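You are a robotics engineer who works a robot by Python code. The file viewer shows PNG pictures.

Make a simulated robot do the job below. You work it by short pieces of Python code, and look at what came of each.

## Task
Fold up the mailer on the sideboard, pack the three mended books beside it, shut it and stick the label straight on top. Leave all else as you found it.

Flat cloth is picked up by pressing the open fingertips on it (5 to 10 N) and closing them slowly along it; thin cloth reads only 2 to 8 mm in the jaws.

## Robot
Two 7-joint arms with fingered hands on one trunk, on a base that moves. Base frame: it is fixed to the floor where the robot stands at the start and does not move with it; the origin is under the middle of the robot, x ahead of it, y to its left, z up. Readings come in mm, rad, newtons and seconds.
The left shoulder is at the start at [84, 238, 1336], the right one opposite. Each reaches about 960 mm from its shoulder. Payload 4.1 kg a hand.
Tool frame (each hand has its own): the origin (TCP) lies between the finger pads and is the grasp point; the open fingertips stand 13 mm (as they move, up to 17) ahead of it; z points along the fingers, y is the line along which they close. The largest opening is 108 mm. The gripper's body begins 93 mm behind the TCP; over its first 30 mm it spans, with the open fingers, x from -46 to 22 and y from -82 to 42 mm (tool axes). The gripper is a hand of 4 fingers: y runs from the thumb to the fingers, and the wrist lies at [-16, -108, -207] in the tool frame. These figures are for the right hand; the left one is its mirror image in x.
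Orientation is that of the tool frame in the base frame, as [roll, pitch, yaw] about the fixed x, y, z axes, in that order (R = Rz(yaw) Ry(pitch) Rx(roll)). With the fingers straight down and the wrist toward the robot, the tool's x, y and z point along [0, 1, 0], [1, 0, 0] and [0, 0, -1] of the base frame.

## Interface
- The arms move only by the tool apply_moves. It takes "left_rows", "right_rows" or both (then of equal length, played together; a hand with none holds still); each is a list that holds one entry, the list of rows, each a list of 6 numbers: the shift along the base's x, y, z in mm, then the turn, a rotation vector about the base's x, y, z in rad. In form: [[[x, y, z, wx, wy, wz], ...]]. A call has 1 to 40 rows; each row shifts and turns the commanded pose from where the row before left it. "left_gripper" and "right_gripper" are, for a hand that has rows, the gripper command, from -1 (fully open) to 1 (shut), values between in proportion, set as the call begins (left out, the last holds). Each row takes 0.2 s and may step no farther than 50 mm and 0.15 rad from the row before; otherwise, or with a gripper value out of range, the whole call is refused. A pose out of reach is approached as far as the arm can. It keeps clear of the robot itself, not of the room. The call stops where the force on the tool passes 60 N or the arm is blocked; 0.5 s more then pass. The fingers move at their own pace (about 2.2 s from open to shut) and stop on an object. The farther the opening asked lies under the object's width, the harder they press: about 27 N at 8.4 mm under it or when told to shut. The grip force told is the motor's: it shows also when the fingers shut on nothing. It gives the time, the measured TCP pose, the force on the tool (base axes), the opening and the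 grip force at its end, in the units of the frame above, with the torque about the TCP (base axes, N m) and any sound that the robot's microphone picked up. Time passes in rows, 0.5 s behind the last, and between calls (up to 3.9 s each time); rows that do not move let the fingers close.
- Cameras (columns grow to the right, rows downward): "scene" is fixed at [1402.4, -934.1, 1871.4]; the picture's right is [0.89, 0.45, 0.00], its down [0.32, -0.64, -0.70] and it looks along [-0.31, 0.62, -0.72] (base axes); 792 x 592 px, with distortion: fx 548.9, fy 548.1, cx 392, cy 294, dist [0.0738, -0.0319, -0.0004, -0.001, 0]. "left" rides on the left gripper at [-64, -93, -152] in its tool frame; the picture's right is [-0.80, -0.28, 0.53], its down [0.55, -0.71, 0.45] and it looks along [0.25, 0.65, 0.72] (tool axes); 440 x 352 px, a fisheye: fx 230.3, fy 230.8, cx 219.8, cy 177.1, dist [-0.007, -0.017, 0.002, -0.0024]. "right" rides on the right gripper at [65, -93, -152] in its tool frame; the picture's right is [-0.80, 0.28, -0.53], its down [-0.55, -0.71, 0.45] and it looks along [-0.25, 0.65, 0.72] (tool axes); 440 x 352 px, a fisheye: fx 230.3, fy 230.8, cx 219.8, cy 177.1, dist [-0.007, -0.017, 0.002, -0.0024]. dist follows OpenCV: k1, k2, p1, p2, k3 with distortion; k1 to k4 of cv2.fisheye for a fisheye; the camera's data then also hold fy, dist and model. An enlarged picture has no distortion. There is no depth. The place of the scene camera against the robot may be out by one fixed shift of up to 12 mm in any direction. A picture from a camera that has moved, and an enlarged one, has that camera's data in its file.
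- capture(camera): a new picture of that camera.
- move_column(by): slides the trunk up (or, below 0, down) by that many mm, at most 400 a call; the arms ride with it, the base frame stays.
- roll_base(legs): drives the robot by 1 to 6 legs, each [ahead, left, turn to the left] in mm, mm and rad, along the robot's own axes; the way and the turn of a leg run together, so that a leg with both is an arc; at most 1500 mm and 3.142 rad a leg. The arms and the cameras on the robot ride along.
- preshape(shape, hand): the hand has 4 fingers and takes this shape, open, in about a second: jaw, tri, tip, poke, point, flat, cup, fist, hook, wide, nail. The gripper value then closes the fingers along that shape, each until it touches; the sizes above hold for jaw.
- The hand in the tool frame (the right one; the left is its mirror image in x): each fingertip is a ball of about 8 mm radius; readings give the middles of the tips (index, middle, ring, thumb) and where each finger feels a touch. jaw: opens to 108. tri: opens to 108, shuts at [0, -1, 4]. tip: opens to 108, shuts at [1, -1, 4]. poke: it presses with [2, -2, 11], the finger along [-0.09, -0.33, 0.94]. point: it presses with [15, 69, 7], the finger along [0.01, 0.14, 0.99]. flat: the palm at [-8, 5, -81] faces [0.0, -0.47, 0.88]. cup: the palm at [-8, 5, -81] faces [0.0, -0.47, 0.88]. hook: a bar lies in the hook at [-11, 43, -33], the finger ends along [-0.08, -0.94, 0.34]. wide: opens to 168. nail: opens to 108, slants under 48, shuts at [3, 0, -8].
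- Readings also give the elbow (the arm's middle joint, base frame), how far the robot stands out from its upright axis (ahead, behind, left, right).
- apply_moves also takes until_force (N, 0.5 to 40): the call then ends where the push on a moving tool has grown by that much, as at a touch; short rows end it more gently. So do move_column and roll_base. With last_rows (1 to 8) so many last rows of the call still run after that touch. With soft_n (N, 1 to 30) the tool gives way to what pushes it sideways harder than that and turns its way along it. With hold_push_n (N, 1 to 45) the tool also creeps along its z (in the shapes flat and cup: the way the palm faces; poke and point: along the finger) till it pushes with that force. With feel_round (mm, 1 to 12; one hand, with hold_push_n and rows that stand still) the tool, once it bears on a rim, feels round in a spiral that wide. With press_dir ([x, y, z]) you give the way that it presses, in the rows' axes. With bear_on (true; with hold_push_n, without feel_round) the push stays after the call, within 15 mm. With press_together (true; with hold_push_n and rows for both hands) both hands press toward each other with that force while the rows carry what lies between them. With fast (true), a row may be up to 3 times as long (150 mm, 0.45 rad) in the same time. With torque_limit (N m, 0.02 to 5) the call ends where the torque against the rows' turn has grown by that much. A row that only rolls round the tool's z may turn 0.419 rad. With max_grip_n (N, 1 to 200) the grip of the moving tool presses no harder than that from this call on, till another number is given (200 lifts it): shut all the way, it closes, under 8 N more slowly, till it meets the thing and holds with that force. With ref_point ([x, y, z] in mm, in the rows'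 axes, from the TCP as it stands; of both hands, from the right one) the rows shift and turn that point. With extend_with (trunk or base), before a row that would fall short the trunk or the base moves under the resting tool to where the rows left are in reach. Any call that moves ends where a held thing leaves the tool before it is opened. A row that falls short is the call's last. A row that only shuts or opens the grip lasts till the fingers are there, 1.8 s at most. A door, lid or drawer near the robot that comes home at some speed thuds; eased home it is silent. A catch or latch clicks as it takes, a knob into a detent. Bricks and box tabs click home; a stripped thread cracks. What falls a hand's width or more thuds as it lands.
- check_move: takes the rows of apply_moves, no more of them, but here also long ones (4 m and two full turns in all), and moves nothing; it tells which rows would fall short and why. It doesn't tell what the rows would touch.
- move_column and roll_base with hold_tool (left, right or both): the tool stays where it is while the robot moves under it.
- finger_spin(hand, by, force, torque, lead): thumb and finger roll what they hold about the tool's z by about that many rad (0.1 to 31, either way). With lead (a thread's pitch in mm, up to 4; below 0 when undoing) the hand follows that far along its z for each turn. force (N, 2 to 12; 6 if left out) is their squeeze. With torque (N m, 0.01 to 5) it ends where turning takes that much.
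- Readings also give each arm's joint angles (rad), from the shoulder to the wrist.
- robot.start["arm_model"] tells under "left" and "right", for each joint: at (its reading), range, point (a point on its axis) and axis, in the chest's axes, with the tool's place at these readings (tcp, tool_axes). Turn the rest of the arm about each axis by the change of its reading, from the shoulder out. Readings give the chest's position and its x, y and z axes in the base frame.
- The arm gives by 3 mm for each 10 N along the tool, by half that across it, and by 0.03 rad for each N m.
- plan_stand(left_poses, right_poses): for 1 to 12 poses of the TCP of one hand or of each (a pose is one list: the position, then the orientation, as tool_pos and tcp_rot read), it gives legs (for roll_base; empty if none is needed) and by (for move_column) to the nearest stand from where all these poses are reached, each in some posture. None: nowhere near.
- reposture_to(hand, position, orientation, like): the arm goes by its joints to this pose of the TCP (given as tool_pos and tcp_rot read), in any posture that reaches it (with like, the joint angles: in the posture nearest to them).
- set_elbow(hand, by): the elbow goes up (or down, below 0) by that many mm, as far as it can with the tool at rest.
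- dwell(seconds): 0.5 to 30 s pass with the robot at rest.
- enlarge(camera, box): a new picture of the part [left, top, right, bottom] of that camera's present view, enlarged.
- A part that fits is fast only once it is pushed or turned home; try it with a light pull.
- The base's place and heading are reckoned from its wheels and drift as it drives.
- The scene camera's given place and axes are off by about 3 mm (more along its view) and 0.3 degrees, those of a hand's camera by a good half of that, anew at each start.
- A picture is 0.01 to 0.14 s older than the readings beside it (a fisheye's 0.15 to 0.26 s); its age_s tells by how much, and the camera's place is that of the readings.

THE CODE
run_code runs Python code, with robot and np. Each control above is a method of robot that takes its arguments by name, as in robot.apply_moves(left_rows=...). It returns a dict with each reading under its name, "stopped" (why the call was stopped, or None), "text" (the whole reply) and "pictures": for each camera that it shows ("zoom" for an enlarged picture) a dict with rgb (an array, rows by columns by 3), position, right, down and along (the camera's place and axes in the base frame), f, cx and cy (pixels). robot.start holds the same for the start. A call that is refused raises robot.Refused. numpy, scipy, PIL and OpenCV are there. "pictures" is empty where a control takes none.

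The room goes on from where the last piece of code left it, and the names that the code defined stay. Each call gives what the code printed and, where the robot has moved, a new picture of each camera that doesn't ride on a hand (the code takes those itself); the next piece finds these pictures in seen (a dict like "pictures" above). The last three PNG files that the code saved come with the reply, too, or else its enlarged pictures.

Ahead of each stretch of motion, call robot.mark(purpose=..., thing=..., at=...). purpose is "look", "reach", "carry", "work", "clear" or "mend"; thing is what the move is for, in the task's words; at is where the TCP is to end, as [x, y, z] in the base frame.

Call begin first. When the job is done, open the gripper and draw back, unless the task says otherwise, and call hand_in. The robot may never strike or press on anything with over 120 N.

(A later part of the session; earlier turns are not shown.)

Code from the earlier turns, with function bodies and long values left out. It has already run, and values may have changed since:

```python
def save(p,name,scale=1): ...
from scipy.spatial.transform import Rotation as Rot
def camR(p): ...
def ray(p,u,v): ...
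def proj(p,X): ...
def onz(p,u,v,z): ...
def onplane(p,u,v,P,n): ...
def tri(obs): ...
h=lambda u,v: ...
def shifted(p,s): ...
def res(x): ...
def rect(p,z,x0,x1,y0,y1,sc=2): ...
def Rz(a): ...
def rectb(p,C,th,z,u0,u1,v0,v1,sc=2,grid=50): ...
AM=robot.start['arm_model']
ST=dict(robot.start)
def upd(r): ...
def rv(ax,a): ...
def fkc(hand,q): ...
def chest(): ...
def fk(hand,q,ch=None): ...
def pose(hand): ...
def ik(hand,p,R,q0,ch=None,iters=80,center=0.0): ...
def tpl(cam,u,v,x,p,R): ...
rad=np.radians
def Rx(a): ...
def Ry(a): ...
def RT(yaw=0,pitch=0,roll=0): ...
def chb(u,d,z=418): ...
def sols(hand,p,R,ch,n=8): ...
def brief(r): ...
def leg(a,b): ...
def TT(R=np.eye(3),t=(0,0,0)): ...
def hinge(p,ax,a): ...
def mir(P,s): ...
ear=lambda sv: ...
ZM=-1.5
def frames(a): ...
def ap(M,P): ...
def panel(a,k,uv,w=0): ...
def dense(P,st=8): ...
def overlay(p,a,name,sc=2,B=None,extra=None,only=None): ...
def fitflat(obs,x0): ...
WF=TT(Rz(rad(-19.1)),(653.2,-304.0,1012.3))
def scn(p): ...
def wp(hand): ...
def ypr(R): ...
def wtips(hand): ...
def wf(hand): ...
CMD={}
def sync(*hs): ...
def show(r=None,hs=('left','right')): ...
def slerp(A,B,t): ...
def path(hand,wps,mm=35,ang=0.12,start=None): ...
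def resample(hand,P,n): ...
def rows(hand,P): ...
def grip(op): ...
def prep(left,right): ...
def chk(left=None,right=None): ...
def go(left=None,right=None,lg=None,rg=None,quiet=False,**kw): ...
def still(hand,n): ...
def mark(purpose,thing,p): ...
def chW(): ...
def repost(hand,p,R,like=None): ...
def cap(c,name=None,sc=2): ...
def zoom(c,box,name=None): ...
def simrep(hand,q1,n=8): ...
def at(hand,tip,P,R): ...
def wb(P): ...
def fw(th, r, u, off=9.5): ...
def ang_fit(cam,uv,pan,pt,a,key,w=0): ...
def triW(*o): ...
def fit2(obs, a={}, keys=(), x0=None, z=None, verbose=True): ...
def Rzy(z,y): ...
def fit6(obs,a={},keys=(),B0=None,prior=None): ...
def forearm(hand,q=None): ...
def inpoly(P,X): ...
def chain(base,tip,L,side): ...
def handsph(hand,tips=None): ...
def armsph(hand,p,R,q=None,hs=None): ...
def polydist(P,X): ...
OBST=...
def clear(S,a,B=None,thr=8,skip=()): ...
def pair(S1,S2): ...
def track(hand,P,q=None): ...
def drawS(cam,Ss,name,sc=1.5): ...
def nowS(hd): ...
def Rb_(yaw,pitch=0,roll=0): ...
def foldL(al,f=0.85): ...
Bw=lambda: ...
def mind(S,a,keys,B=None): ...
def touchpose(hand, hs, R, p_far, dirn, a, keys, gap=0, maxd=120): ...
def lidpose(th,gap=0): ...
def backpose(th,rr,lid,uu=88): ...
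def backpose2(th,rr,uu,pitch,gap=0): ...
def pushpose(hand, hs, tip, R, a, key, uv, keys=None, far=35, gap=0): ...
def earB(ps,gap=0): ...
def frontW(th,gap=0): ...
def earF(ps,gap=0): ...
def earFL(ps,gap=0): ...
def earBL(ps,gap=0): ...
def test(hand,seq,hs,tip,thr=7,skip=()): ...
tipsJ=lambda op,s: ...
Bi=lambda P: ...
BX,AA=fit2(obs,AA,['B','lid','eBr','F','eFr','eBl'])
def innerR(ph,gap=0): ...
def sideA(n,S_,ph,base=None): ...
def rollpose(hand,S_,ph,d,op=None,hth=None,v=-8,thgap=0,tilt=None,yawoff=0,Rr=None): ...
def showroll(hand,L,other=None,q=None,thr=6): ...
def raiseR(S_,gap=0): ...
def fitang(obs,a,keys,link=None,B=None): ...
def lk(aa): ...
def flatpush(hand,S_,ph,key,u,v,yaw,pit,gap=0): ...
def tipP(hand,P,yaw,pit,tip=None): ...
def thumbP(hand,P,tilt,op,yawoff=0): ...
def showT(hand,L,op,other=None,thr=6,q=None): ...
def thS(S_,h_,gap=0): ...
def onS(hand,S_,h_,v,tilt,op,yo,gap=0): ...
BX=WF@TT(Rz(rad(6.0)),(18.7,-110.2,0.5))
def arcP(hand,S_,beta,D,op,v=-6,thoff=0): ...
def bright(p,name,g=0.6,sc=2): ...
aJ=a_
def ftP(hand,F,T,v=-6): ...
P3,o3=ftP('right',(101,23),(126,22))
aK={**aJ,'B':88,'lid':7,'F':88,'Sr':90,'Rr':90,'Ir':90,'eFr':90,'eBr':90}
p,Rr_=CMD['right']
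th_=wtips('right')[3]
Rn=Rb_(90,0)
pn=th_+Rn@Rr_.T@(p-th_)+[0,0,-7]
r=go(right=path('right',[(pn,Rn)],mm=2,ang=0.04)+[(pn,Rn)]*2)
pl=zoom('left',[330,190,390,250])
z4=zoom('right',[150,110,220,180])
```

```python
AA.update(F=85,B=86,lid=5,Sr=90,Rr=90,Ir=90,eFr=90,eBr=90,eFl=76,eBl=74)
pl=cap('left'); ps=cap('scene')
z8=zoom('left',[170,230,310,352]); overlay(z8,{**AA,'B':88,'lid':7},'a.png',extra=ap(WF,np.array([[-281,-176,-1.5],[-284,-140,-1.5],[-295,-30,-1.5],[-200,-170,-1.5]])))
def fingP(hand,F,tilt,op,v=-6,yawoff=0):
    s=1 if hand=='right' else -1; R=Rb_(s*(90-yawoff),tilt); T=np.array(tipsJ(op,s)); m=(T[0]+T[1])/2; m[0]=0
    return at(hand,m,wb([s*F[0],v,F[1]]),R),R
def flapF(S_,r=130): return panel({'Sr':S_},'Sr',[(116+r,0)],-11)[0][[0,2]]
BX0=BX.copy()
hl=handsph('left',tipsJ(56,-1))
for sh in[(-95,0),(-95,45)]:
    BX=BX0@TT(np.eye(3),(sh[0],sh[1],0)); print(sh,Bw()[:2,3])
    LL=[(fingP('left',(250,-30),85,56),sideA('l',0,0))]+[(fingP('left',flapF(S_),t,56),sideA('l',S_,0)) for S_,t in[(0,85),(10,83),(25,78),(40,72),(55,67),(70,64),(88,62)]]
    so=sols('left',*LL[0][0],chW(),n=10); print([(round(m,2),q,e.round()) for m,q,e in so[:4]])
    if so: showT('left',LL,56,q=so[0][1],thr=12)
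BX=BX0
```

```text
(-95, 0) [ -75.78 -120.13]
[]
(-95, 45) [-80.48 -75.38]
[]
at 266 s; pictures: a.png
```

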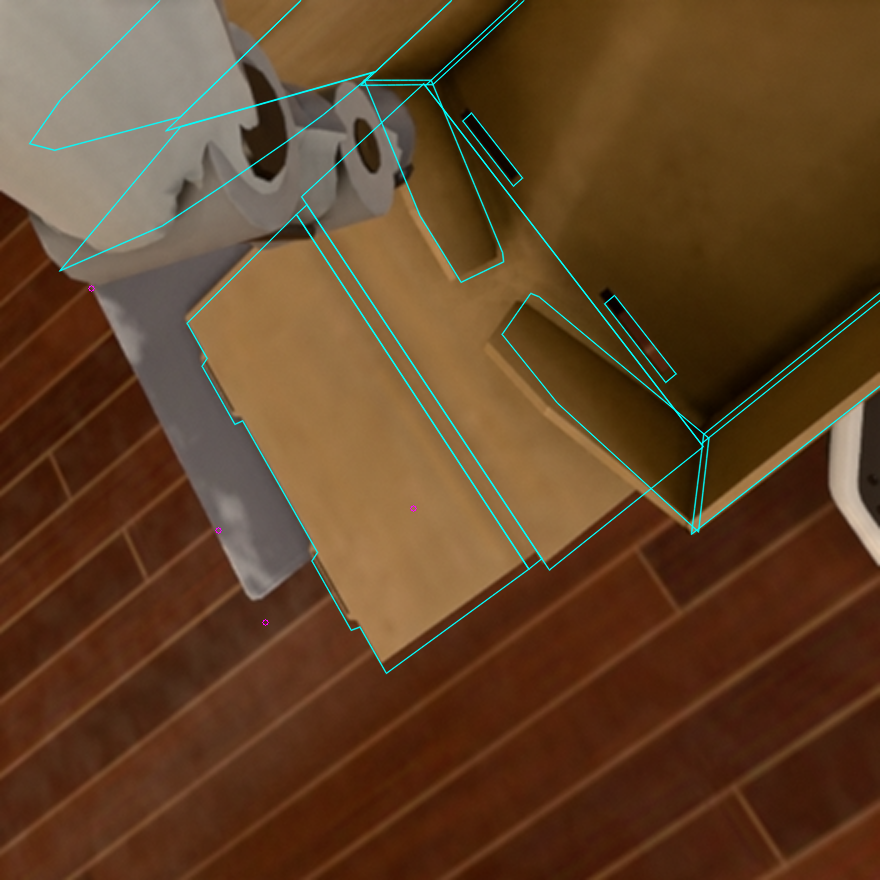

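```python
_,_,P_,A_=fk('left',np.array(ST['left_joint angles']),chW()); print(P_.round(), np.linalg.norm(P_[3]-P_[1]),np.linalg.norm(P_[5]-P_[3]))
for sh in[(-95,0),(-75,0)]:
  BX=BX0@TT(np.eye(3),(sh[0],sh[1],0))
  for tilt,yo in[(85,25),(85,45),(75,10),(75,30),(65,15)]:
    P=fingP('left',(250,-25),tilt,56,yawoff=yo)
    so=sols('left',*P,chW(),n=6); w=P[0]+P[1]@[16,-108,-207]
    print(sh,tilt,yo,w.round(),round(np.linalg.norm(w-P_[1])),[(round(m,2),q,e.round()) for m,q,e in so[:1]])
BX=BX0
C,r_,nm=hl; print([(n,c.round()) for c,n in zip(C,nm) if n in('f1','tip1','th','tip3')])
```

```text
[[-133. -455.  413.]
 [-197. -436.  442.]
 [-254. -355.  501.]
 [-362. -145.  633.]
 [-261. -134.  588.]
 [ -45. -116.  502.]
 [ -43.  -96.  451.]] 384.1968005405492 343.88590420394956
(-95, 0) 85 25 [-523. -253. -150.] 700 [(np.float64(0.2), array([-0.03,  0.78, -0.89,  0.93,  0.25,  1.81,  0.43]), array([-459., -445.,  123.]))]
(-95, 0) 85 45 [-476. -315. -150.] 665 [(np.float64(0.47), array([-0.26,  0.68, -0.58,  1.18,  0.23,  1.54,  0.31]), array([-432., -529.,  110.]))]
(-95, 0) 75 10 [-560. -203. -109.] 700 [(np.float64(0.18), array([ 0.14,  0.92, -1.16,  0.91,  0.21,  1.83,  0.46]), array([-492., -395.,  162.]))]
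(-95, 0) 75 30 [-528. -281. -109.] 661 [(np.float64(0.48), array([-0.15,  0.91, -0.84,  1.2 ,  0.26,  1.52,  0.36]), array([-495., -485.,  160.]))]
(-95, 0) 65 15 [-565. -228.  -66.] 661 [(np.float64(0.47), array([ 0.06,  1.08, -1.13,  1.19,  0.23,  1.54,  0.4 ]), array([-531., -424.,  208.]))]
(-75, 0) 85 25 [-503. -251. -150.] 691 [(np.float64(0.25), array([-0.04,  0.78, -0.89,  1.  ,  0.24,  1.75,  0.41]), array([-458., -449.,  122.]))]
(-75, 0) 85 45 [-457. -313. -150.] 658 [(np.float64(0.51), array([-0.27,  0.66, -0.59,  1.22,  0.22,  1.5 ,  0.28]), array([-426., -533.,  107.]))]
(-75, 0) 75 10 [-540. -201. -109.] 690 [(np.float64(0.24), array([ 0.13,  0.93, -1.16,  0.99,  0.21,  1.76,  0.45]), array([-494., -398.,  163.]))]
(-75, 0) 75 30 [-508. -279. -109.] 652 [(np.float64(0.53), array([-0.15,  0.91, -0.84,  1.25,  0.26,  1.47,  0.33]), array([-493., -487.,  158.]))]
(-75, 0) 65 15 [-545. -226.  -66.] 651 [(np.float64(0.53), array([ 0.05,  1.08, -1.13,  1.25,  0.23,  1.48,  0.38]), array([-531., -425.,  208.]))]
[('f1', array([ 10.,  31., -78.])), ('f1', array([ 10.,  45., -57.])), ('f1', array([ 10.,  60., -37.])), ('f1', array([ 10.,  56., -22.])), ('f1', array([10., 52., -8.])), ('f1', array([10., 44., -2.])), ('tip1', array([10., 36.,  4.])), ('th', array([   0.,  -30., -100.])), ('th', array([  1., -39., -77.])), ('th', array([  1., -49., -54.])), ('th', array([  2., -47., -34.])), ('th', array([  3., -45., -15.])), ('th', array([  3., -41.,  -6.])), ('tip3', array([  3., -37.,   3.]))]
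at 266 s; pictures: none, as the robot has not moved
```

```python
OBST['table']=([(-283,-172),(1300,-54),(1300,560),(-340,460)],-1.5)
def liftL(S_,r,tilt,op,yo,v=-6,gap=0,ph=0):
    a=sideA('l',S_,ph); a['Rl']=ph; a['Il']=0
    hs=handsph('left',tipsJ(op,-1)); T=np.array(tipsJ(op,-1)); m=(T[0]+T[1])/2; m[0]=0
    return pushpose('left',hs,m,Rb_(-(90-yo),tilt),a,'Il',(-(116+r),v),keys=['Il','Rl','Sl'],far=45,gap=gap),a,op
BX=BX0@TT(np.eye(3),(-98,0,0))
def mkLL(): return [liftL(0,128,74,92,26,gap=8),liftL(0,128,74,92,26),liftL(12,128,73,92,24),liftL(26,129,71,92,20),liftL(40,130,69,92,16),liftL(55,131,66,72,10),liftL(70,132,64,56,4),liftL(87,134,62,56,0)]
LL=mkLL()
q=np.array([-0.15,0.91,-0.84,1.2,0.26,1.52,0.36])
for P,a,op in LL:
    q=track('left',[P],q)[0]; SS=armsph('left',*P,q,handsph('left',tipsJ(op,-1))); X=Bi(np.array(tipsJ(op,-1))@P[1].T+P[0]).round()
    print(a['Sl'],X[0],X[3],q,clear(SS,a,thr=22))
BX=BX0
```

```text
0 [-240.  -14.  -41.] [-274.  -14. -145.] [-0.06  0.84 -0.91  0.98  0.22  1.65  0.4 ] f1-Il:8 f0-Il:15 f2-Il:16
0 [-240.  -14.  -32.] [-274.  -14. -136.] [-0.07  0.86 -0.9   1.03  0.22  1.63  0.4 ] f1-Il:0 f0-Il:7 f2-Il:7 tip2-Il:20 tip0-Il:21 tip1-Il:21
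12 [-242.  -14.    2.] [-278.  -14. -101.] [-0.11  0.96 -0.86  1.19  0.2   1.55  0.43] f1-Il:0 f0-Il:5 f2-Il:7 tip0-Il:13 tip1-Il:14 tip2-Il:15
26 [-237.  -14.   38.] [-277.  -13.  -65.] [-0.13  1.06 -0.84  1.33  0.18  1.48  0.47] f1-Il:0 f0-Il:4 tip0-Il:8 f2-Il:9 tip1-Il:11 tip2-Il:14
40 [-223.  -15.   70.] [-265.  -11.  -31.] [-0.13  1.15 -0.82  1.47  0.16  1.41  0.51] f1-Il:0 tip0-Il:4 f0-Il:4 tip1-Il:7 f2-Il:10 tip2-Il:11
55 [-202.  -15.   97.] [-241.   -8.   17.] [-0.09  1.24 -0.82  1.6   0.12  1.33  0.58] f1-Il:0 f0-Il:4 tip0-Il:4 tip1-Il:6 f2-Il:9 tip2-Il:11
70 [-173.  -15.  118.] [-207.   -5.   53.] [-0.02  1.28 -0.84  1.7   0.06  1.27  0.66] f1-Il:0 tip0-Il:3 tip1-Il:4 f0-Il:4 f2-Il:7 tip2-Il:8
87 [-133.  -15.  132.] [-168.   -3.   68.] [ 0.05  1.28 -0.87  1.78  0.01  1.17  0.72] tip1-Il:0 tip0-Il:0 f1-Il:1 tip2-Il:3 f0-Il:4 f2-Il:6
at 266 s; pictures: none, as the robot has not moved
```

```python
BXn=BX0@TT(np.eye(3),(-106,0,0)); BX=BXn
def mkLL(): return [liftL(0,118,74,100,26,gap=9),liftL(0,118,74,100,26),liftL(12,120,73,100,24),liftL(26,124,71,100,20),liftL(40,128,69,100,16),liftL(55,131,66,76,10),liftL(70,132,64,56,4),liftL(87,134,62,56,0)]
LL=mkLL(); pA,RA=LL[0][0]
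ex=Bw()[:3,0]
wL=[(wb([62,52,328]),Rb_(-15,-16)),(wb([-70,35,330]),Rb_(-35,-12)),(wb([-230,5,250]),Rb_(-55,10)),(wb([-335,-15,100]),Rb_(-62,45)),(pA-ex*75+[0,0,15],Rb_(-64,72)),(pA,RA)]
PL=path('left',wL,mm=45,ang=0.14); hl=handsph('left',tipsJ(100,-1))
for P,q in zip(PL,track('left',PL)):
    SS=armsph('left',*P,q,hl); print(Bi(P[0]).round(),q,clear(SS,sideA('l',0,0),thr=15))
c=chk(left=PL+[l[0] for l in LL[1:]])
BX=BX0
```

```text
ik short [-117.  -84.  330.] 12
  ik short [-160.  -94.  330.] 19
  ik short [-191. -103.  314.] 32
  ik short [-222. -112.  298.] 39
  ik short [-254. -122.  282.] 38
  ik short [-285. -131.  266.] 30
  ik short [-316. -140.  250.] 16
  ik short [-398. -165.  130.] 26
  ik short [-418. -171.  100.] 56
  ik short [-417. -171.   64.] 91
  ik short [-415. -171.   28.] 124
  ik short [-413. -171.   -8.] 157
  ik short [-412. -170.  -44.] 191
  ik short [-410. -170.  -81.] 225
  ik short [-373. -166.  -88.] 236
  ik short [-336. -162.  -96.] 249
[ 66.  50. 300.] [ 2.03  1.   -1.69  2.45  1.5  -1.16  1.75] tip0-T:13
[ 62.  52. 328.] [ 2.05  1.04 -1.62  2.43  1.59 -1.2   1.65] 
[ 18.  46. 329.] [ 2.72  0.88 -2.49  2.49  1.63 -0.45  1.47] 
[-26.  41. 329.] [ 2.73  1.01 -2.55  2.49  1.74 -0.47  1.14] tip0-T:15
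[-70.  35. 330.] [ 2.72  1.22 -2.55  2.49  1.82 -0.57  0.83] 
[-102.   29.  314.] [ 2.66  1.43 -2.55  2.49  1.78 -0.62  0.63] tip1-T:4 tip0-T:8 tip2-T:12 f1-T:13 f0-T:15
[-134.   23.  298.] [ 2.61  1.66 -2.55  2.49  1.77 -0.68  0.4 ] tip1-T:1 f1-T:5 tip0-T:10 f0-T:12 tip2-T:12
[-166.   17.  282.] [ 2.58  1.92 -2.55  2.49  1.78 -0.75  0.14] 
[-198.   11.  266.] [ 2.6   2.21 -2.55  2.49  1.79 -0.89 -0.09] 
[-230.    5.  250.] [ 2.71  2.55 -2.54  2.49  1.75 -1.14 -0.27] 
[-251.    1.  220.] [ 2.41  2.55 -2.45  2.49  1.86 -0.88 -0.53] 
[-272.   -3.  190.] [ 2.16  2.44 -2.41  2.37  2.26 -0.66 -1.02] 
[-293.   -7.  160.] [ 2.22  2.48 -2.55  2.19  2.52 -0.75 -1.39] 
[-314.  -11.  130.] [ 2.1   2.42 -2.55  2.06  2.84 -0.83 -1.75] 
[-335.  -15.  100.] [ 2.16  2.55 -2.55  1.98  2.79 -0.98 -1.75] 
[-333.  -15.   64.] [ 2.12  2.55 -2.55  1.98  2.84 -0.99 -1.81] 
[-332.  -15.   28.] [ 2.1   2.55 -2.55  1.98  2.84 -0.99 -1.83] 
[-330.  -15.   -9.] [ 2.09  2.55 -2.55  1.98  2.84 -1.   -1.85] 
[-328.  -15.  -45.] [ 2.08  2.55 -2.55  1.98  2.84 -1.   -1.86] 
[-327.  -15.  -81.] [ 2.06  2.55 -2.55  1.98  2.84 -1.01 -1.88] 
[-289.  -15.  -89.] [ 2.04  2.55 -2.55  2.07  2.84 -0.94 -1.88] 
[-252.  -15.  -96.] [ 2.01  2.55 -2.55  2.15  2.84 -0.87 -1.88] f1-Il:9
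check 29 rows: left hand would fall short: row 4, 5, 6, 7, 8, 9, 10, 11, 12, 13, 14, 15, 16, 17, 18, 19, 20 (row 4: joint 3, 4 at its end (1 is at the shoulder); short by 34.0 mm and 0.087 rad; another posture of the arm reaches the last pose; with extend_with the robot looks for a place from which the rows are in reach)
left fingertips at the last pose, as now bent (base frame): [[394.0, -372.0, 1136.0], [397.0, -354.0, 1137.0], [398.0, -337.0, 1139.0], [371.0, -357.0, 1091.0]]
at 266 s; pictures: scene
```

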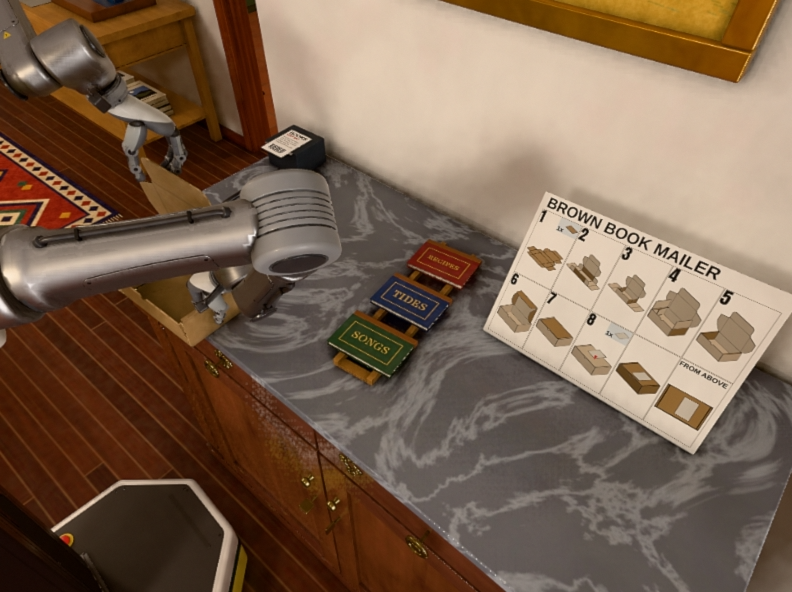

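```python
BX=BXn
wL=[(wb([62,60,328]),Rb_(-15,-16)),(wb([-60,95,338]),Rb_(-28,-12)),(wb([-190,110,310]),Rb_(-42,0)),(wb([-290,85,200]),Rb_(-54,24)),(wb([-335,30,70]),Rb_(-61,50)),(pA-ex*75+[0,0,15],Rb_(-64,72)),(pA,RA)]
PL=path('left',wL,mm=45,ang=0.14); hl=handsph('left',tipsJ(100,-1))
for P,q in zip(PL,track('left',PL)):
    SS=armsph('left',*P,q,hl); print(Bi(P[0]).round(),q,clear(SS,sideA('l',0,0),thr=15))
c=chk(left=PL+[l[0] for l in LL[1:]])
BX=BX0
```

```text
ik short [-394.  -82.  168.] 16
  ik short [-404.  -97.  135.] 44
  ik short [-413. -112.  103.] 74
  ik short [-423. -126.   70.] 100
  ik short [-420. -137.   33.] 132
  ik short [-417. -148.   -5.] 161
  ik short [-413. -159.  -43.] 193
  ik short [-410. -170.  -81.] 225
  ik short [-373. -166.  -88.] 236
  ik short [-336. -162.  -96.] 249
[ 66.  54. 300.] [ 2.03  1.   -1.69  2.44  1.5  -1.16  1.74] 
[ 62.  60. 328.] [ 2.04  1.04 -1.62  2.41  1.59 -1.2   1.63] 
[ 21.  72. 331.] [ 1.98  1.17 -1.6   2.44  1.56 -1.19  1.47] 
[-19.  83. 335.] [ 1.93  1.3  -1.57  2.45  1.55 -1.17  1.28] 
[-60.  95. 338.] [ 1.87  1.42 -1.54  2.45  1.57 -1.14  1.08] 
[-103.  100.  329.] [ 1.77  1.57 -1.51  2.48  1.52 -1.04  0.89] 
[-147.  105.  319.] [ 1.68  1.71 -1.5   2.48  1.53 -0.92  0.66] 
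[-190.  110.  310.] [ 1.59  1.84 -1.49  2.44  1.61 -0.79  0.38] 
[-215.  104.  282.] [ 1.48  1.93 -1.52  2.45  1.63 -0.58  0.18] 
[-240.   97.  255.] [ 1.39  2.   -1.57  2.42  1.83 -0.4  -0.16] 
[-265.   91.  228.] [ 1.45  2.02 -1.7   2.3   2.37 -0.35 -0.81] 
[-290.   85.  200.] [ 1.86  2.03 -2.21  2.11  2.84 -0.47 -1.43] 
[-301.   71.  168.] [ 2.17  2.17 -2.55  2.07  2.84 -0.56 -1.56] 
[-313.   57.  135.] [ 2.16  2.3  -2.55  2.06  2.84 -0.66 -1.65] 
[-324.   44.  102.] [ 2.16  2.44 -2.55  2.03  2.84 -0.79 -1.72] 
[-335.   30.   70.] [ 2.2   2.55 -2.55  1.97  2.79 -0.93 -1.72] 
[-333.   19.   32.] [ 2.15  2.55 -2.55  1.97  2.84 -0.95 -1.79] 
[-331.    8.   -6.] [ 2.12  2.55 -2.55  1.98  2.84 -0.97 -1.82] 
[-329.   -4.  -43.] [ 2.09  2.55 -2.55  1.98  2.84 -0.99 -1.85] 
[-327.  -15.  -81.] [ 2.06  2.55 -2.55  1.98  2.84 -1.01 -1.88] 
[-289.  -15.  -89.] [ 2.04  2.55 -2.55  2.07  2.84 -0.94 -1.88] 
[-252.  -15.  -96.] [ 2.01  2.55 -2.55  2.15  2.84 -0.87 -1.88] f1-Il:9
check 29 rows: left hand would fall short: row 13, 14, 15, 16, 17, 18, 19, 20, 21, 22 (row 13: joint 3, 5 at its end (1 is at the shoulder); short by 20.0 mm and 0.07 rad; another posture of the arm reaches the last pose; with extend_with the robot looks for a place from which the rows are in reach)
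left fingertips at the last pose, as now bent (base frame): [[394.0, -372.0, 1136.0], [397.0, -354.0, 1136.0], [398.0, -337.0, 1139.0], [371.0, -356.0, 1091.0]]
at 266 s; pictures: scene
```

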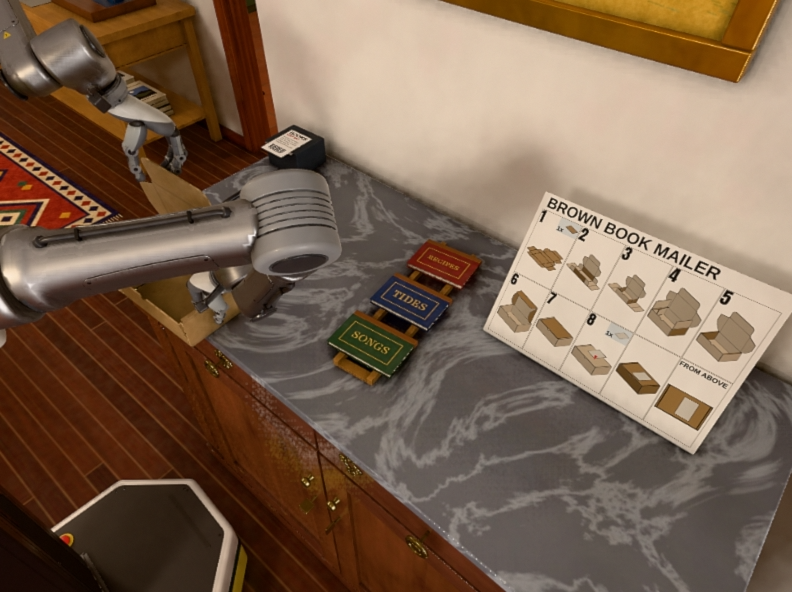

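```python
BX=BXn
PE=(pA-ex*70+[0,0,20],Rb_(-64,70))
qE=ik('left',*PE,np.array([-0.15,0.95,-0.84,1.2,0.26,1.52,0.36]),chW(),iters=60,center=0.05)[0]; print(qE)
P1=path('left',[(wb([62,60,328]),Rb_(-15,-16)),(wb([-30,95,340]),Rb_(-22,-8))],mm=45,ang=0.14)
q1=track('left',P1)[-1]; print(q1)
def jpath(hand,qa,qb,n,mid=None):
    out=[]
    for t in np.linspace(0,1,n+1)[1:]:
        q=qa*(1-t)+qb*t
        if mid is not None: q=q+4*t*(1-t)*np.array(mid)
        p,R,_,_=fk(hand,q,chW()); out.append(((p,R),q))
    return out
for P,q in jpath('left',q1,qE,14):
    SS=armsph('left',*P,q,hl); print(Bi(P[0]).round(),ypr(P[1]).round(),q,clear(SS,sideA('l',0,0),thr=25))
BX=BX0
```

```text
[-0.05  0.93 -0.92  0.89  0.24  1.73  0.46]
[ 1.89  1.35 -1.55  2.49  1.43 -1.16  1.33]
[  6. 137. 332.] [-20.  -3. -10.] [ 1.75  1.32 -1.51  2.38  1.35 -0.96  1.27] 
[ 30. 181. 325.] [-25.   4. -17.] [ 1.61  1.29 -1.46  2.26  1.26 -0.75  1.21] 
[ 42. 223. 315.] [-31.  12. -23.] [ 1.47  1.26 -1.41  2.15  1.18 -0.54  1.14] 
[ 40. 262. 301.] [-36.  22. -26.] [ 1.33  1.23 -1.37  2.03  1.09 -0.34  1.08] 
[ 26. 294. 280.] [-42.  31. -27.] [ 1.2   1.2  -1.32  1.92  1.01 -0.13  1.02] 
[  2. 318. 252.] [-46.  40. -26.] [ 1.06  1.17 -1.28  1.8   0.92  0.07  0.96] 
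[-31. 329. 218.] [-49.  48. -23.] [ 0.92  1.14 -1.23  1.69  0.84  0.28  0.89] 
[-71. 326. 176.] [-51.  55. -20.] [ 0.78  1.11 -1.19  1.58  0.75  0.49  0.83] 
[-113.  308.  130.] [-53.  59. -15.] [ 0.64  1.08 -1.14  1.46  0.67  0.69  0.77] 
[-158.  274.   82.] [-54.  63. -11.] [ 0.5   1.05 -1.1   1.35  0.58  0.9   0.71] tip3-table:21 th-table:25
[-202.  224.   33.] [-54.  66.  -7.] [ 0.36  1.02 -1.05  1.23  0.5   1.11  0.65] tip3-table:15 th-table:22
[-245.  158.  -12.] [-55.  68.  -4.] [ 0.23  0.99 -1.01  1.12  0.41  1.31  0.58] 
[-285.   78.  -49.] [-57.  69.  -1.] [ 0.09  0.96 -0.96  1.01  0.33  1.52  0.52] tip0-Il:1 f0-Il:2 tip1-Il:18 f1-Il:18
[-322.  -15.  -76.] [-58.  70.  -0.] [-0.05  0.93 -0.92  0.89  0.24  1.73  0.46]
at 266 s; pictures: none, as the robot has not moved
```

```python
from scipy.optimize import minimize
BX=BXn
rgL=np.array(AM['left']['range']); aF=sideA('l',0,0)
def cost(x):
    J=jpath('left',q1,qE,10,x); pts=[fk('left',q1,chW())[0]]+[P[0] for P,q in J]
    c=sum(np.linalg.norm(b-a)**2 for a,b in zip(pts,pts[1:]))/100+ 20*np.sum(x**2)
    for P,q in J[:-1]:
        c+=3000*np.sum(np.maximum(0,q-(rgL[:,1]-.1))**2+np.maximum(0,rgL[:,0]+.1-q)**2)
        C=hl[0]@P[1].T+P[0]
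        d=mind((C,hl[1],hl[2]),aF,['T','lid','Dl','eBl','Sl','Il']); c+=0.5*max(0,32-d)**2
        X=C.copy(); X[:,2]=np.maximum(X[:,2]+1.5,0)+ZM; d=(polydist(OBST['table'][0],X)-hl[1]).min(); c+=0.5*max(0,40-d)**2
    return c
s=minimize(cost,np.zeros(7),method='BFGS',options=dict(maxiter=25,eps=1e-3)); print(s.x.round(2),s.fun)
JP=jpath('left',q1,qE,20,s.x)
for P,q in JP:
    SS=armsph('left',*P,q,hl); print(Bi(P[0]).round(),ypr(P[1]).round(),q,clear(SS,aF,thr=25))
PL=P1+path('left',[P for P,q in JP[:-1]]+[PE],mm=50,ang=0.15,start=P1[-1])
c=chk(left=PL+[l[0] for l in LL])
BX=BX0
```

```text
[-0.01  0.56 -0.32  0.25 -0.48  0.39  0.29] 429.5270292292585
[-31. 128. 334.] [-16.  -1.  -9.] [ 1.79  1.44 -1.58  2.46  1.28 -0.95  1.34] 
[-42. 155. 329.] [-17.   5. -16.] [ 1.69  1.51 -1.6   2.42  1.14 -0.73  1.35] 
[-58. 174. 324.] [-21.  11. -20.] [ 1.59  1.57 -1.62  2.38  1.01 -0.53  1.35] 
[-78. 186. 316.] [-25.  17. -23.] [ 1.49  1.62 -1.63  2.33  0.89 -0.34  1.34] 
[-100.  190.  304.] [-30.  22. -23.] [ 1.39  1.66 -1.63  2.28  0.78 -0.15  1.33] 
[-121.  188.  289.] [-35.  26. -23.] [ 1.29  1.69 -1.63  2.22  0.67  0.03  1.31] 
[-142.  180.  271.] [-40.  29. -22.] [ 1.2   1.71 -1.62  2.16  0.58  0.2   1.29] 
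[-162.  168.  250.] [-46.  31. -21.] [ 1.1   1.72 -1.6   2.09  0.5   0.37  1.26] 
[-181.  153.  227.] [-51.  32. -20.] [ 1.    1.71 -1.58  2.02  0.42  0.52  1.22] 
[-199.  137.  204.] [-57.  34. -19.] [ 0.9   1.7  -1.55  1.94  0.36  0.67  1.18] 
[-216.  120.  179.] [-62.  35. -19.] [ 0.81  1.67 -1.51  1.86  0.3   0.81  1.13] 
[-231.  104.  155.] [-67.  37. -18.] [ 0.71  1.63 -1.47  1.77  0.26  0.94  1.08] 
[-246.   89.  130.] [-71.  40. -17.] [ 0.62  1.58 -1.43  1.68  0.22  1.07  1.02] 
[-258.   75.  105.] [-75.  43. -16.] [ 0.52  1.52 -1.37  1.58  0.2   1.19  0.96] 
[-270.   63.   79.] [-77.  47. -14.] [ 0.42  1.45 -1.31  1.48  0.18  1.29  0.89] 
[-279.   52.   52.] [-78.  52. -11.] [ 0.33  1.37 -1.25  1.37  0.17  1.4   0.82] 
[-289.   40.   23.] [-77.  56.  -8.] [ 0.23  1.28 -1.17  1.26  0.18  1.49  0.74] 
[-298.   27.   -8.] [-73.  61.  -5.] [ 0.14  1.17 -1.09  1.14  0.19  1.58  0.65] 
[-309.   10.  -41.] [-67.  66.  -2.] [ 0.04  1.06 -1.01  1.02  0.21  1.65  0.56] tip0-Il:8 tip1-Il:9 tip2-Il:16 f0-Il:17 f1-Il:18
[-322.  -15.  -76.] [-58.  70.  -0.] [-0.05  0.93 -0.92  0.89  0.24  1.73  0.46] 
check 37 rows: every row is in reach
left fingertips at the last pose, as now bent (base frame): [[394.0, -373.0, 1136.0], [398.0, -355.0, 1137.0], [398.0, -338.0, 1140.0], [371.0, -357.0, 1091.0]]
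at 266 s; pictures: scene
```

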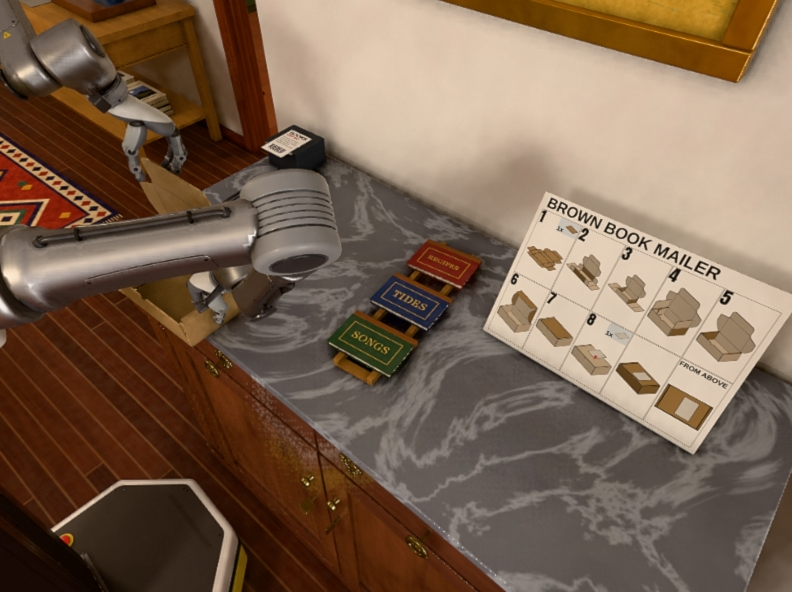

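```python
PLa=P1+path('left',[P for P,q in JP[:4]],mm=50,ang=0.15,start=P1[-1])
p,Rr_=CMD['right']; pe=p+[0,0,6]-ex*106
PR=[(p+[0,0,3],Rr_),(p+[0,0,6],Rr_)]+[(p+[0,0,6]-ex*106*t,Rr_) for t in np.sin(np.linspace(0,np.pi/2,len(PLa)-1)[1:])**2]
print(len(PLa),len(PR))
c=chk(left=PLa,right=PR)
mark('carry','mailer: slide its left flap over the end',pe)
r=go(left=PLa,right=PR,lg=grip(100))
BX=BXn
pl=cap('left'); overlay(pl,sideA('l',0,0),'a.png')
z5=zoom('scene',[40,140,260,350]); overlay(z5,sideA('l',0,0),'b.png',sc=1)
pr=cap('right'); overlay(pr,sideA('l',0,0),'c.png')
```

```text
11 11
check 11 rows: every row is in reach
left fingertips at the last pose, as now bent (base frame): [[520.0, -176.0, 1335.0], [507.0, -165.0, 1329.0], [494.0, -153.0, 1326.0], [482.0, -210.0, 1319.0]]
right fingertips at the last pose, as now bent (base frame): [[631.0, -428.0, 1035.0], [635.0, -411.0, 1035.0], [639.0, -394.0, 1039.0], [652.0, -426.0, 1037.0]]
t 269.4 stopped: None ['right_touch: [[7.9, 7.4, 3.5], [-10.2, 7.1, 2.6], [-27.6, 5.3, -0.9], [1.2, -1.9, 0.8]]', "left joints allow a turn about the tool's z of: [0.175, -2.967]", "right joints allow a turn about the tool's z of: [2.269, -3.665]"]
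  L [-184.2   55.3  316.1] ypr [-24.7  17.2 -22.6] err [-0.3 -0.4 -0.2] F [-0.3 -0.5  0.5] open 99.3 g 0.0 q [ 1.55  1.64 -1.7   2.34  0.83 -0.32  1.39] elb [-554. -316.  535.]
  R [  28.1 -115.5   26. ] ypr [96.   0.  -0.1] err [-2.5 -0.6  1.5] F [-0.1 -0.4  3.7] open 11.5 g 26.8 q [ 1.6   0.68 -2.27  2.07 -0.15 -0.12  1.42] elb [385. -68. 465.]
at 269 s; pictures: scene, a.png, b.png, c.png
```

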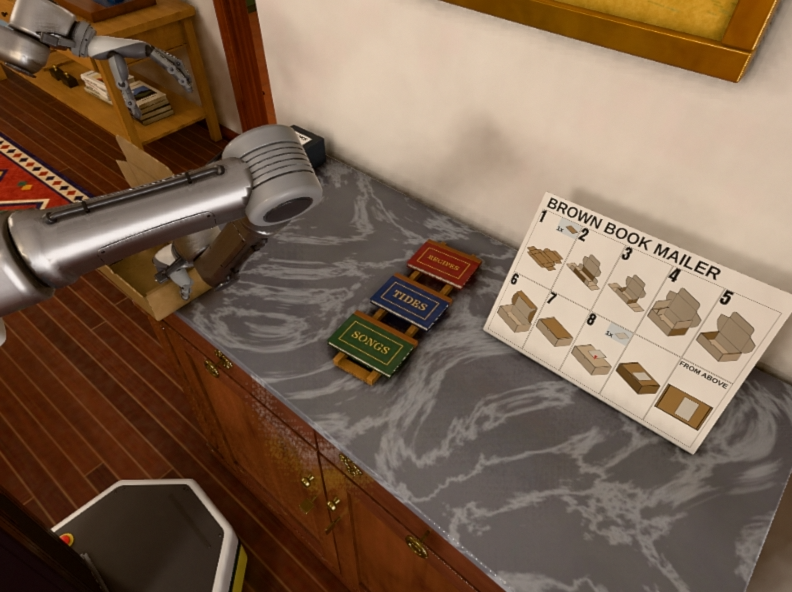

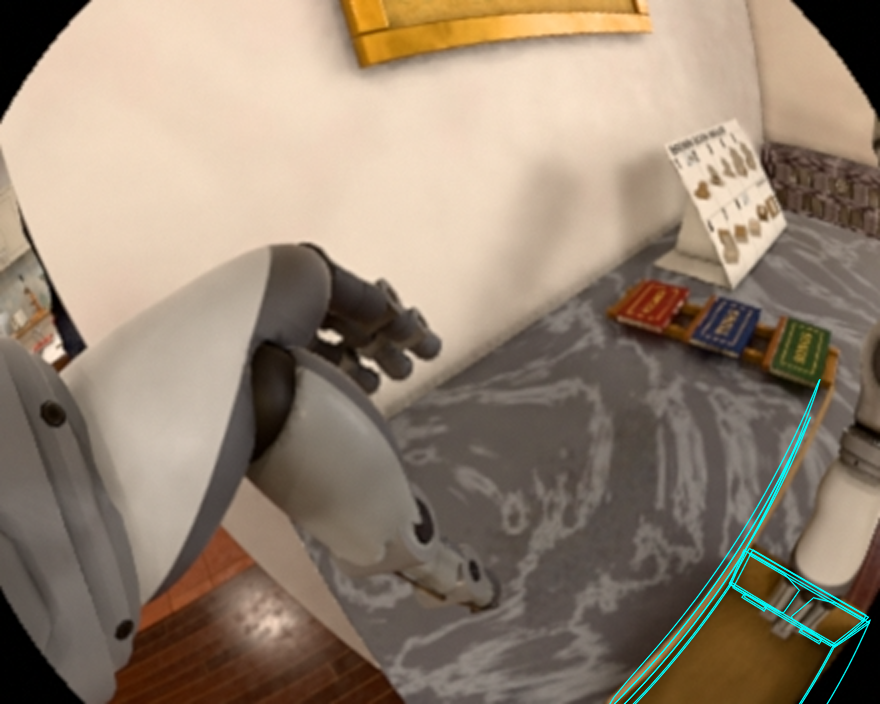

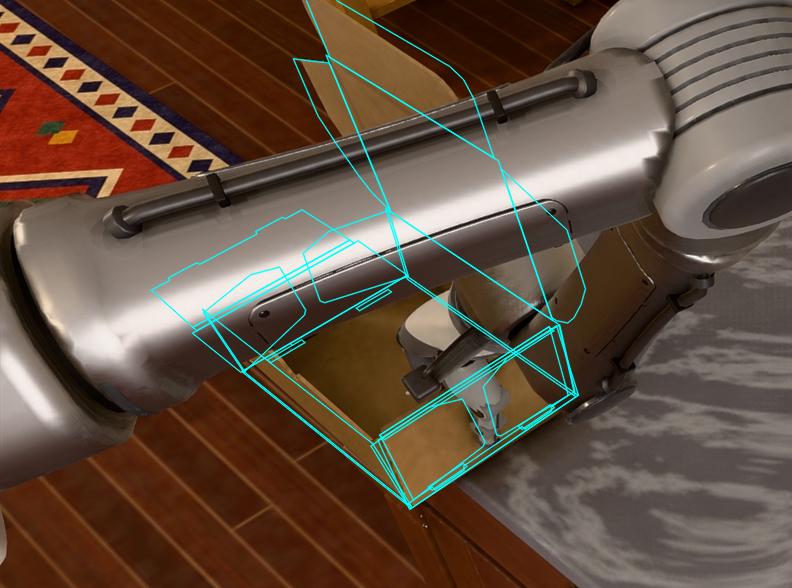

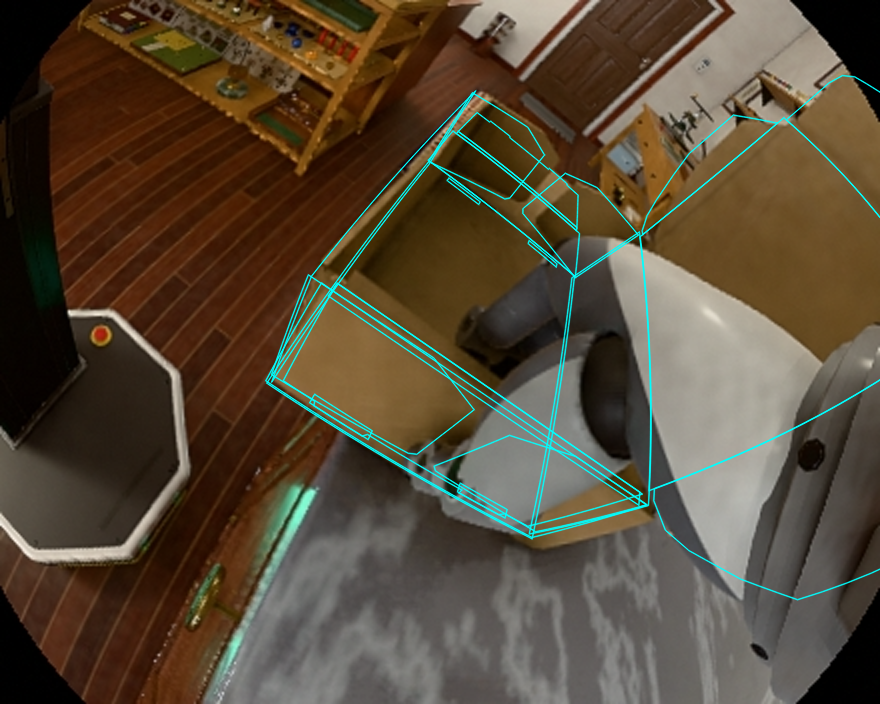

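```python
AA.update(F=88,B=86.5,lid=5)
def arcP(hand,S_,beta,D,op,v=-6,thoff=0):
    Hh=np.array([116+74*np.cos(rad(S_)),-1.5+74*np.sin(rad(S_))]); b=rad(beta)
    Fc=Hh+D*np.array([-np.cos(b),np.sin(b)])+9.5*np.array([np.sin(b),np.cos(b)])
    hs_=np.linspace(10,66,225); T=np.array([thS(S_,x,thoff)[[0,2]] for x in hs_]); dist=np.linalg.norm(T-Fc,axis=1)
    k=dist.argmin(); i=np.abs(dist[:k+1]-(op+16.5)).argmin(); t=T[i]
    tilt=np.degrees(np.arctan2(Fc[1]-t[1],t[0]-Fc[0]))
    return thumbP(hand,(t[0],v,t[1]),tilt,op,0),t.round(1),Fc.round(1),round(tilt,1)
LS=[armsph('left',*arcP('left',86,b,D,56)[0],None,handsph('left',tipsJ(56,-1))) for b,D in[(30,54),(0,52),(-25,50)]]
for u,v,yaw,opn in[(40,-3,45,26),(45,-3,35,26),(50,0,45,20),(45,0,25,26),(55,-3,30,26)]:
    R=Rb_(yaw,2); p=wb([u,v,13]); hr=handsph('right',tipsJ(opn,1))
    PR=path('right',[(CMD['right'][0]+[0,0,80],None),(p+[0,0,85],R),(p,R)]); q=track('right',PR)[-1]; SS=armsph('right',p,R,q,hr)
    print(u,v,yaw,opn,q,clear(SS,sideA('l',88,90),thr=20,skip=('tip0','tip1','tip2','tip3')).replace('-base','-b').replace('-table','-t'),[pair(SS,x) for x in LS])
```

```text
40 -3 45 26 [ 1.15  0.54 -1.84  2.22  0.17 -1.1   1.46] f1-b:6 th-b:8 f0-b:8 f1-t:8 th-t:10 f0-t:10 f2-b:11 f2-t:13 ['f0/tip1:78', 'f0/f1:59', 'f0/f1:59']
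45 -3 35 26 [ 1.09  0.51 -1.8   2.24  0.16 -1.28  1.55] f1-b:6 th-b:8 f0-b:8 f1-t:8 th-t:10 f0-t:10 f2-b:11 f2-t:13 f2-B:19 ['f0/tip1:85', 'f0/f1:67', 'f0/f1:68']
50 0 45 20 [ 1.15  0.57 -1.84  2.23  0.17 -1.08  1.44] f1-b:6 f0-b:8 f1-t:8 th-b:8 f0-t:10 th-t:10 f2-b:10 f2-t:12 th-Ir:15 th-Rr:17 f2-B:19 th-eFr:19 ['f0/tip1:88', 'f0/f1:70', 'f0/f1:70']
45 0 25 26 [ 1.07  0.46 -1.78  2.23  0.16 -1.43  1.68] f1-b:6 th-b:8 f0-b:8 f1-t:8 th-t:10 f0-t:10 f2-b:11 f2-t:13 f2-B:16 f1-B:19 ['f0/tip1:89', 'f0/f1:71', 'f0/f1:74']
55 -3 30 26 [ 1.07  0.51 -1.79  2.26  0.14 -1.35  1.61] f1-b:6 th-b:8 f0-b:8 f1-t:8 th-t:10 f0-t:10 f2-b:11 f2-t:13 th-Ir:18 th-Rr:19 f2-B:19 ['f0/tip1:96', 'f0/f1:79', 'f0/f1:80']
at 269 s; pictures: none, as the robot has not moved
```

```python
def resample(P,n,start):
    Q=[start]+list(P); s=np.r_[0,np.cumsum([max(np.linalg.norm(b[0]-a[0])/45,np.linalg.norm(Rot.from_matrix(b[1]@a[1].T).as_rotvec())/0.14,1e-6) for a,b in zip(Q,Q[1:])])]
    out=[]
    for t in np.linspace(0,s[-1],n+1)[1:]:
        i=min(np.searchsorted(s,t-1e-9),len(Q)-1); i=max(i,1); f=(t-s[i-1])/(s[i]-s[i-1]); out.append((Q[i-1][0]*(1-f)+Q[i][0]*f,slerp(Q[i-1][1],Q[i][1],f)))
    return out
sync('right'); p,Rr_=CMD['right']; RH=Rb_(42,1); pH=wb([30,-3,13])
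PR=[(p,Rr_)]*2+path('right',[(p+[0,0,72],Rr_,26),(wb([85,-5,108]),slerp(Rr_,RH,.3)),(wb([45,-3,85]),slerp(Rr_,RH,.75)),(pH+[0,0,35],RH),(pH+[0,0,3],RH,12)],mm=30,ang=0.13)
off=[0]*14+[5,12,18,18,15,6]
PL=[(P[0]-ex*o,P[1]) for (P,q),o in list(zip(JP,off))[4:-1]]+[PE]
n=max(len(PR),len(PL)); PL=resample(PL,n,CMD['left']); PR=PR+[PR[-1]]*(n-len(PR)); print(n)
hr=handsph('right',tipsJ(26,1))
for P,q,P2 in zip(PR,track('right',PR),PL): print(Bi(P[0]).round(),clear(armsph('right',*P,q,hr),sideA('l',0,0),thr=6),'|',Bi(P2[0]).round(),clear(armsph('left',*P2,None,hl),sideA('l',0,0),thr=20))
c=chk(left=PL,right=PR)
```

```text
16
[115.  -6.  26.] tip2-Ir:6 tip1-Ir:6 tip0-Ir:6 | [-103.  190.  302.] 
[115.  -6.  26.] tip2-Ir:6 tip1-Ir:6 tip0-Ir:6 | [-129.  185.  282.] 
[115.  -6.  50.] tip2-Ir:6 tip1-Ir:6 tip0-Ir:6 | [-153.  173.  259.] 
[115.  -6.  74.] tip2-Rr:6 tip2-Ir:6 tip1-Ir:6 tip0-Ir:6 tip1-Rr:6 tip0-Rr:6 | [-174.  158.  235.] 
[115.  -6.  98.]  | [-193.  142.  211.] 
[100.  -6. 103.]  | [-211.  124.  186.] 
[ 85.  -5. 108.]  | [-228.  107.  160.] 
[ 72.  -4. 100.]  | [-244.   91.  133.] 
[58. -4. 93.]  | [-259.   75.  105.] 
[45. -3. 85.]  | [-276.   62.   77.] 
[38. -3. 67.]  | [-293.   51.   48.] 
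[30. -3. 48.]  | [-308.   39.   19.] 
[30. -3. 37.]  | [-316.   27.   -8.] 
[30. -3. 27.]  | [-322.   14.  -32.] 
[30. -3. 16.] tip0-base:4 tip1-base:4 tip3-base:4 tip0-table:6 tip1-table:6 | [-323.    0.  -54.] tip0-Il:18
[30. -3. 16.] tip0-base:4 tip1-base:4 tip3-base:4 tip0-table:6 tip1-table:6 | [-322.  -15.  -76.] 
Traceback (most recent call last):
  File "code129", line 14, in <module>
    c=chk(left=PL,right=PR)
  File "code15", line 51, in chk
    PP,a=prep(left,right); r=robot.check_move(**a); print('check',len(list(PP.values())[0]),'rows:',r['text'][:600]); return r
         ~~~~^^^^^^^^^^^^
  File "code15", line 49, in prep
    PP={k:resample(k,v,n) for k,v in PP.items()}; return PP,{k+'_rows':[rows(k,v)] for k,v in PP.items()}
          ~~~~~~~~^^^^^^^
  File "code129", line 2, in resample
    Q=[start]+list(P); s=np.r_[0,np.cumsum([max(np.linalg.norm(b[0]-a[0])/45,np.linalg.norm(Rot.from_matrix(b[1]@a[1].T).as_rotvec())/0.14,1e-6) for a,b in zip(Q,Q[1:])])]
                                                                    ~^^^
TypeError: 'int' object is not subscriptable
at 269 s; pictures: none, as the robot has not moved
```

```python
import linecache
resamp2=resample
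src=''.join(linecache.getlines('code15')); i=src.index('def resample'); j=src.index('def prep'); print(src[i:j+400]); exec(src[i:j])
c=chk(left=PL,right=PR)
```

```text
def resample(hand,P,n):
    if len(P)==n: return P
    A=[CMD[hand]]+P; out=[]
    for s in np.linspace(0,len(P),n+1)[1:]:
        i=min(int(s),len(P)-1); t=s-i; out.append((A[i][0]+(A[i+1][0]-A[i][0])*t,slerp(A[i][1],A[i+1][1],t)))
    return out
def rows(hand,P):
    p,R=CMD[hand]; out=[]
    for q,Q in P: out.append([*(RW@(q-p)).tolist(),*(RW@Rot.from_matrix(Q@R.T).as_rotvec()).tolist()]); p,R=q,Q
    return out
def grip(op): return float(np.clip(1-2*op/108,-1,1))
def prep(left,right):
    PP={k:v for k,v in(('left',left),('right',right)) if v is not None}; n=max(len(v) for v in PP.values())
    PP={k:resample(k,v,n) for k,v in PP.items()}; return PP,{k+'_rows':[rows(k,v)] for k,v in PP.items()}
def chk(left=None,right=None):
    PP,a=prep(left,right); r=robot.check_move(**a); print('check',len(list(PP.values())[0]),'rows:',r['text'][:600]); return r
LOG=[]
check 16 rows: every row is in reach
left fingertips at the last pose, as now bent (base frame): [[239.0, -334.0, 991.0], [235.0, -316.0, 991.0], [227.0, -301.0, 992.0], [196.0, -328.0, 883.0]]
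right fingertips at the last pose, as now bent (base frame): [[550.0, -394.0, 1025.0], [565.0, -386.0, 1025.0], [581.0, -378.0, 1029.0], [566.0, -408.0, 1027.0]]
at 269 s; pictures: scene
```

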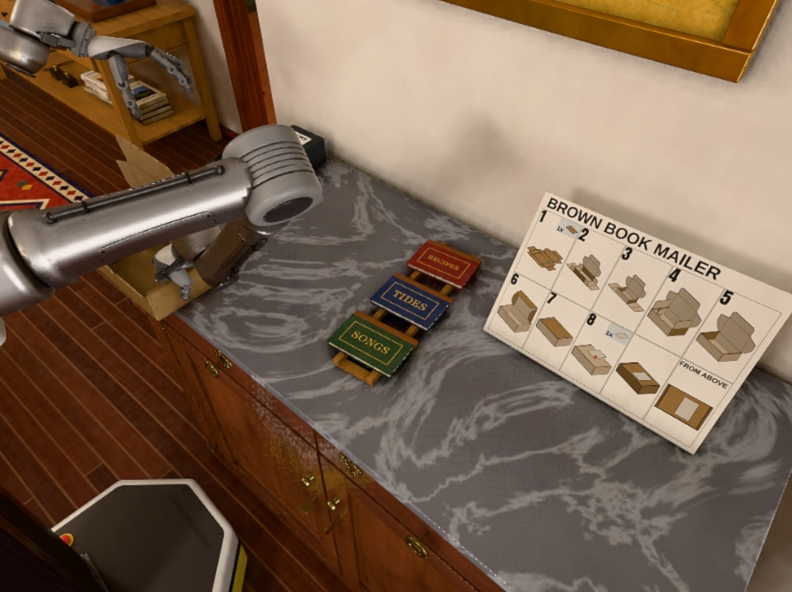

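```python
mark('reach','mailer: left side wall',PE[0])
r=go(left=PL,right=PR,rg=grip(26))
if not r['stopped']:
    mark('work','mailer: hold the base',pH)
    r=go(right=still('right',6),hold_push_n=25,bear_on=True)
pl=cap('left'); overlay(pl,sideA('l',0,0),'a.png')
z5=zoom('scene',[0,140,260,350]); overlay(z5,sideA('l',0,0),'b.png',sc=1)
pr=cap('right'); overlay(pr,sideA('l',0,0),'c.png')
```

```text
t 274.0 stopped: None ["left joints allow a turn about the tool's z of: [4.189, -5.236]", "right joints allow a turn about the tool's z of: [1.571, -4.189]"]
  L [-404.9 -169.6  -75.4] ypr [-57.9  70.   -0.2] err [ 0.4 -0.1  0.2] F [-0.4  0.3  0.1] open 99.3 g 0.0 q [ 0.25  1.07 -1.71  1.02  0.73  1.84  0.14] elb [-522. -382.  215.]
  R [ -54.3 -121.3   14.4] ypr [48.3  0.7  0.2] err [ 2.3 -0.2 -2.1] F [-0.7 -0.5 -0.6] open 27.6 g 0.1 q [ 1.57  0.39 -2.19  2.19  0.11 -0.98  2.02] elb [284. -52. 423.]
t 275.7 stopped: None ['left_mean force: [0.14, 0.1, 0.09]', 'right_mean force: [4.02, -1.5, 20.21]', 'right_still pressing with: 25', 'right_touch: [[13.0, 20.1, 13.0], -, -, [3.5, -25.6, 12.9]]', "right joints allow a turn about the tool's z of: [1.571, -4.189]"]
  R [ -55.1 -120.8   13.9] ypr [48.5  0.1  0.1] err [0. 0. 0.] F [ 3.9  1.2 26.4] open 26.9 g 0.0 q [ 1.57  0.39 -2.19  2.18  0.12 -0.96  2.01] elb [281. -51. 416.]
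at 276 s; pictures: scene, a.png, b.png, c.png
```

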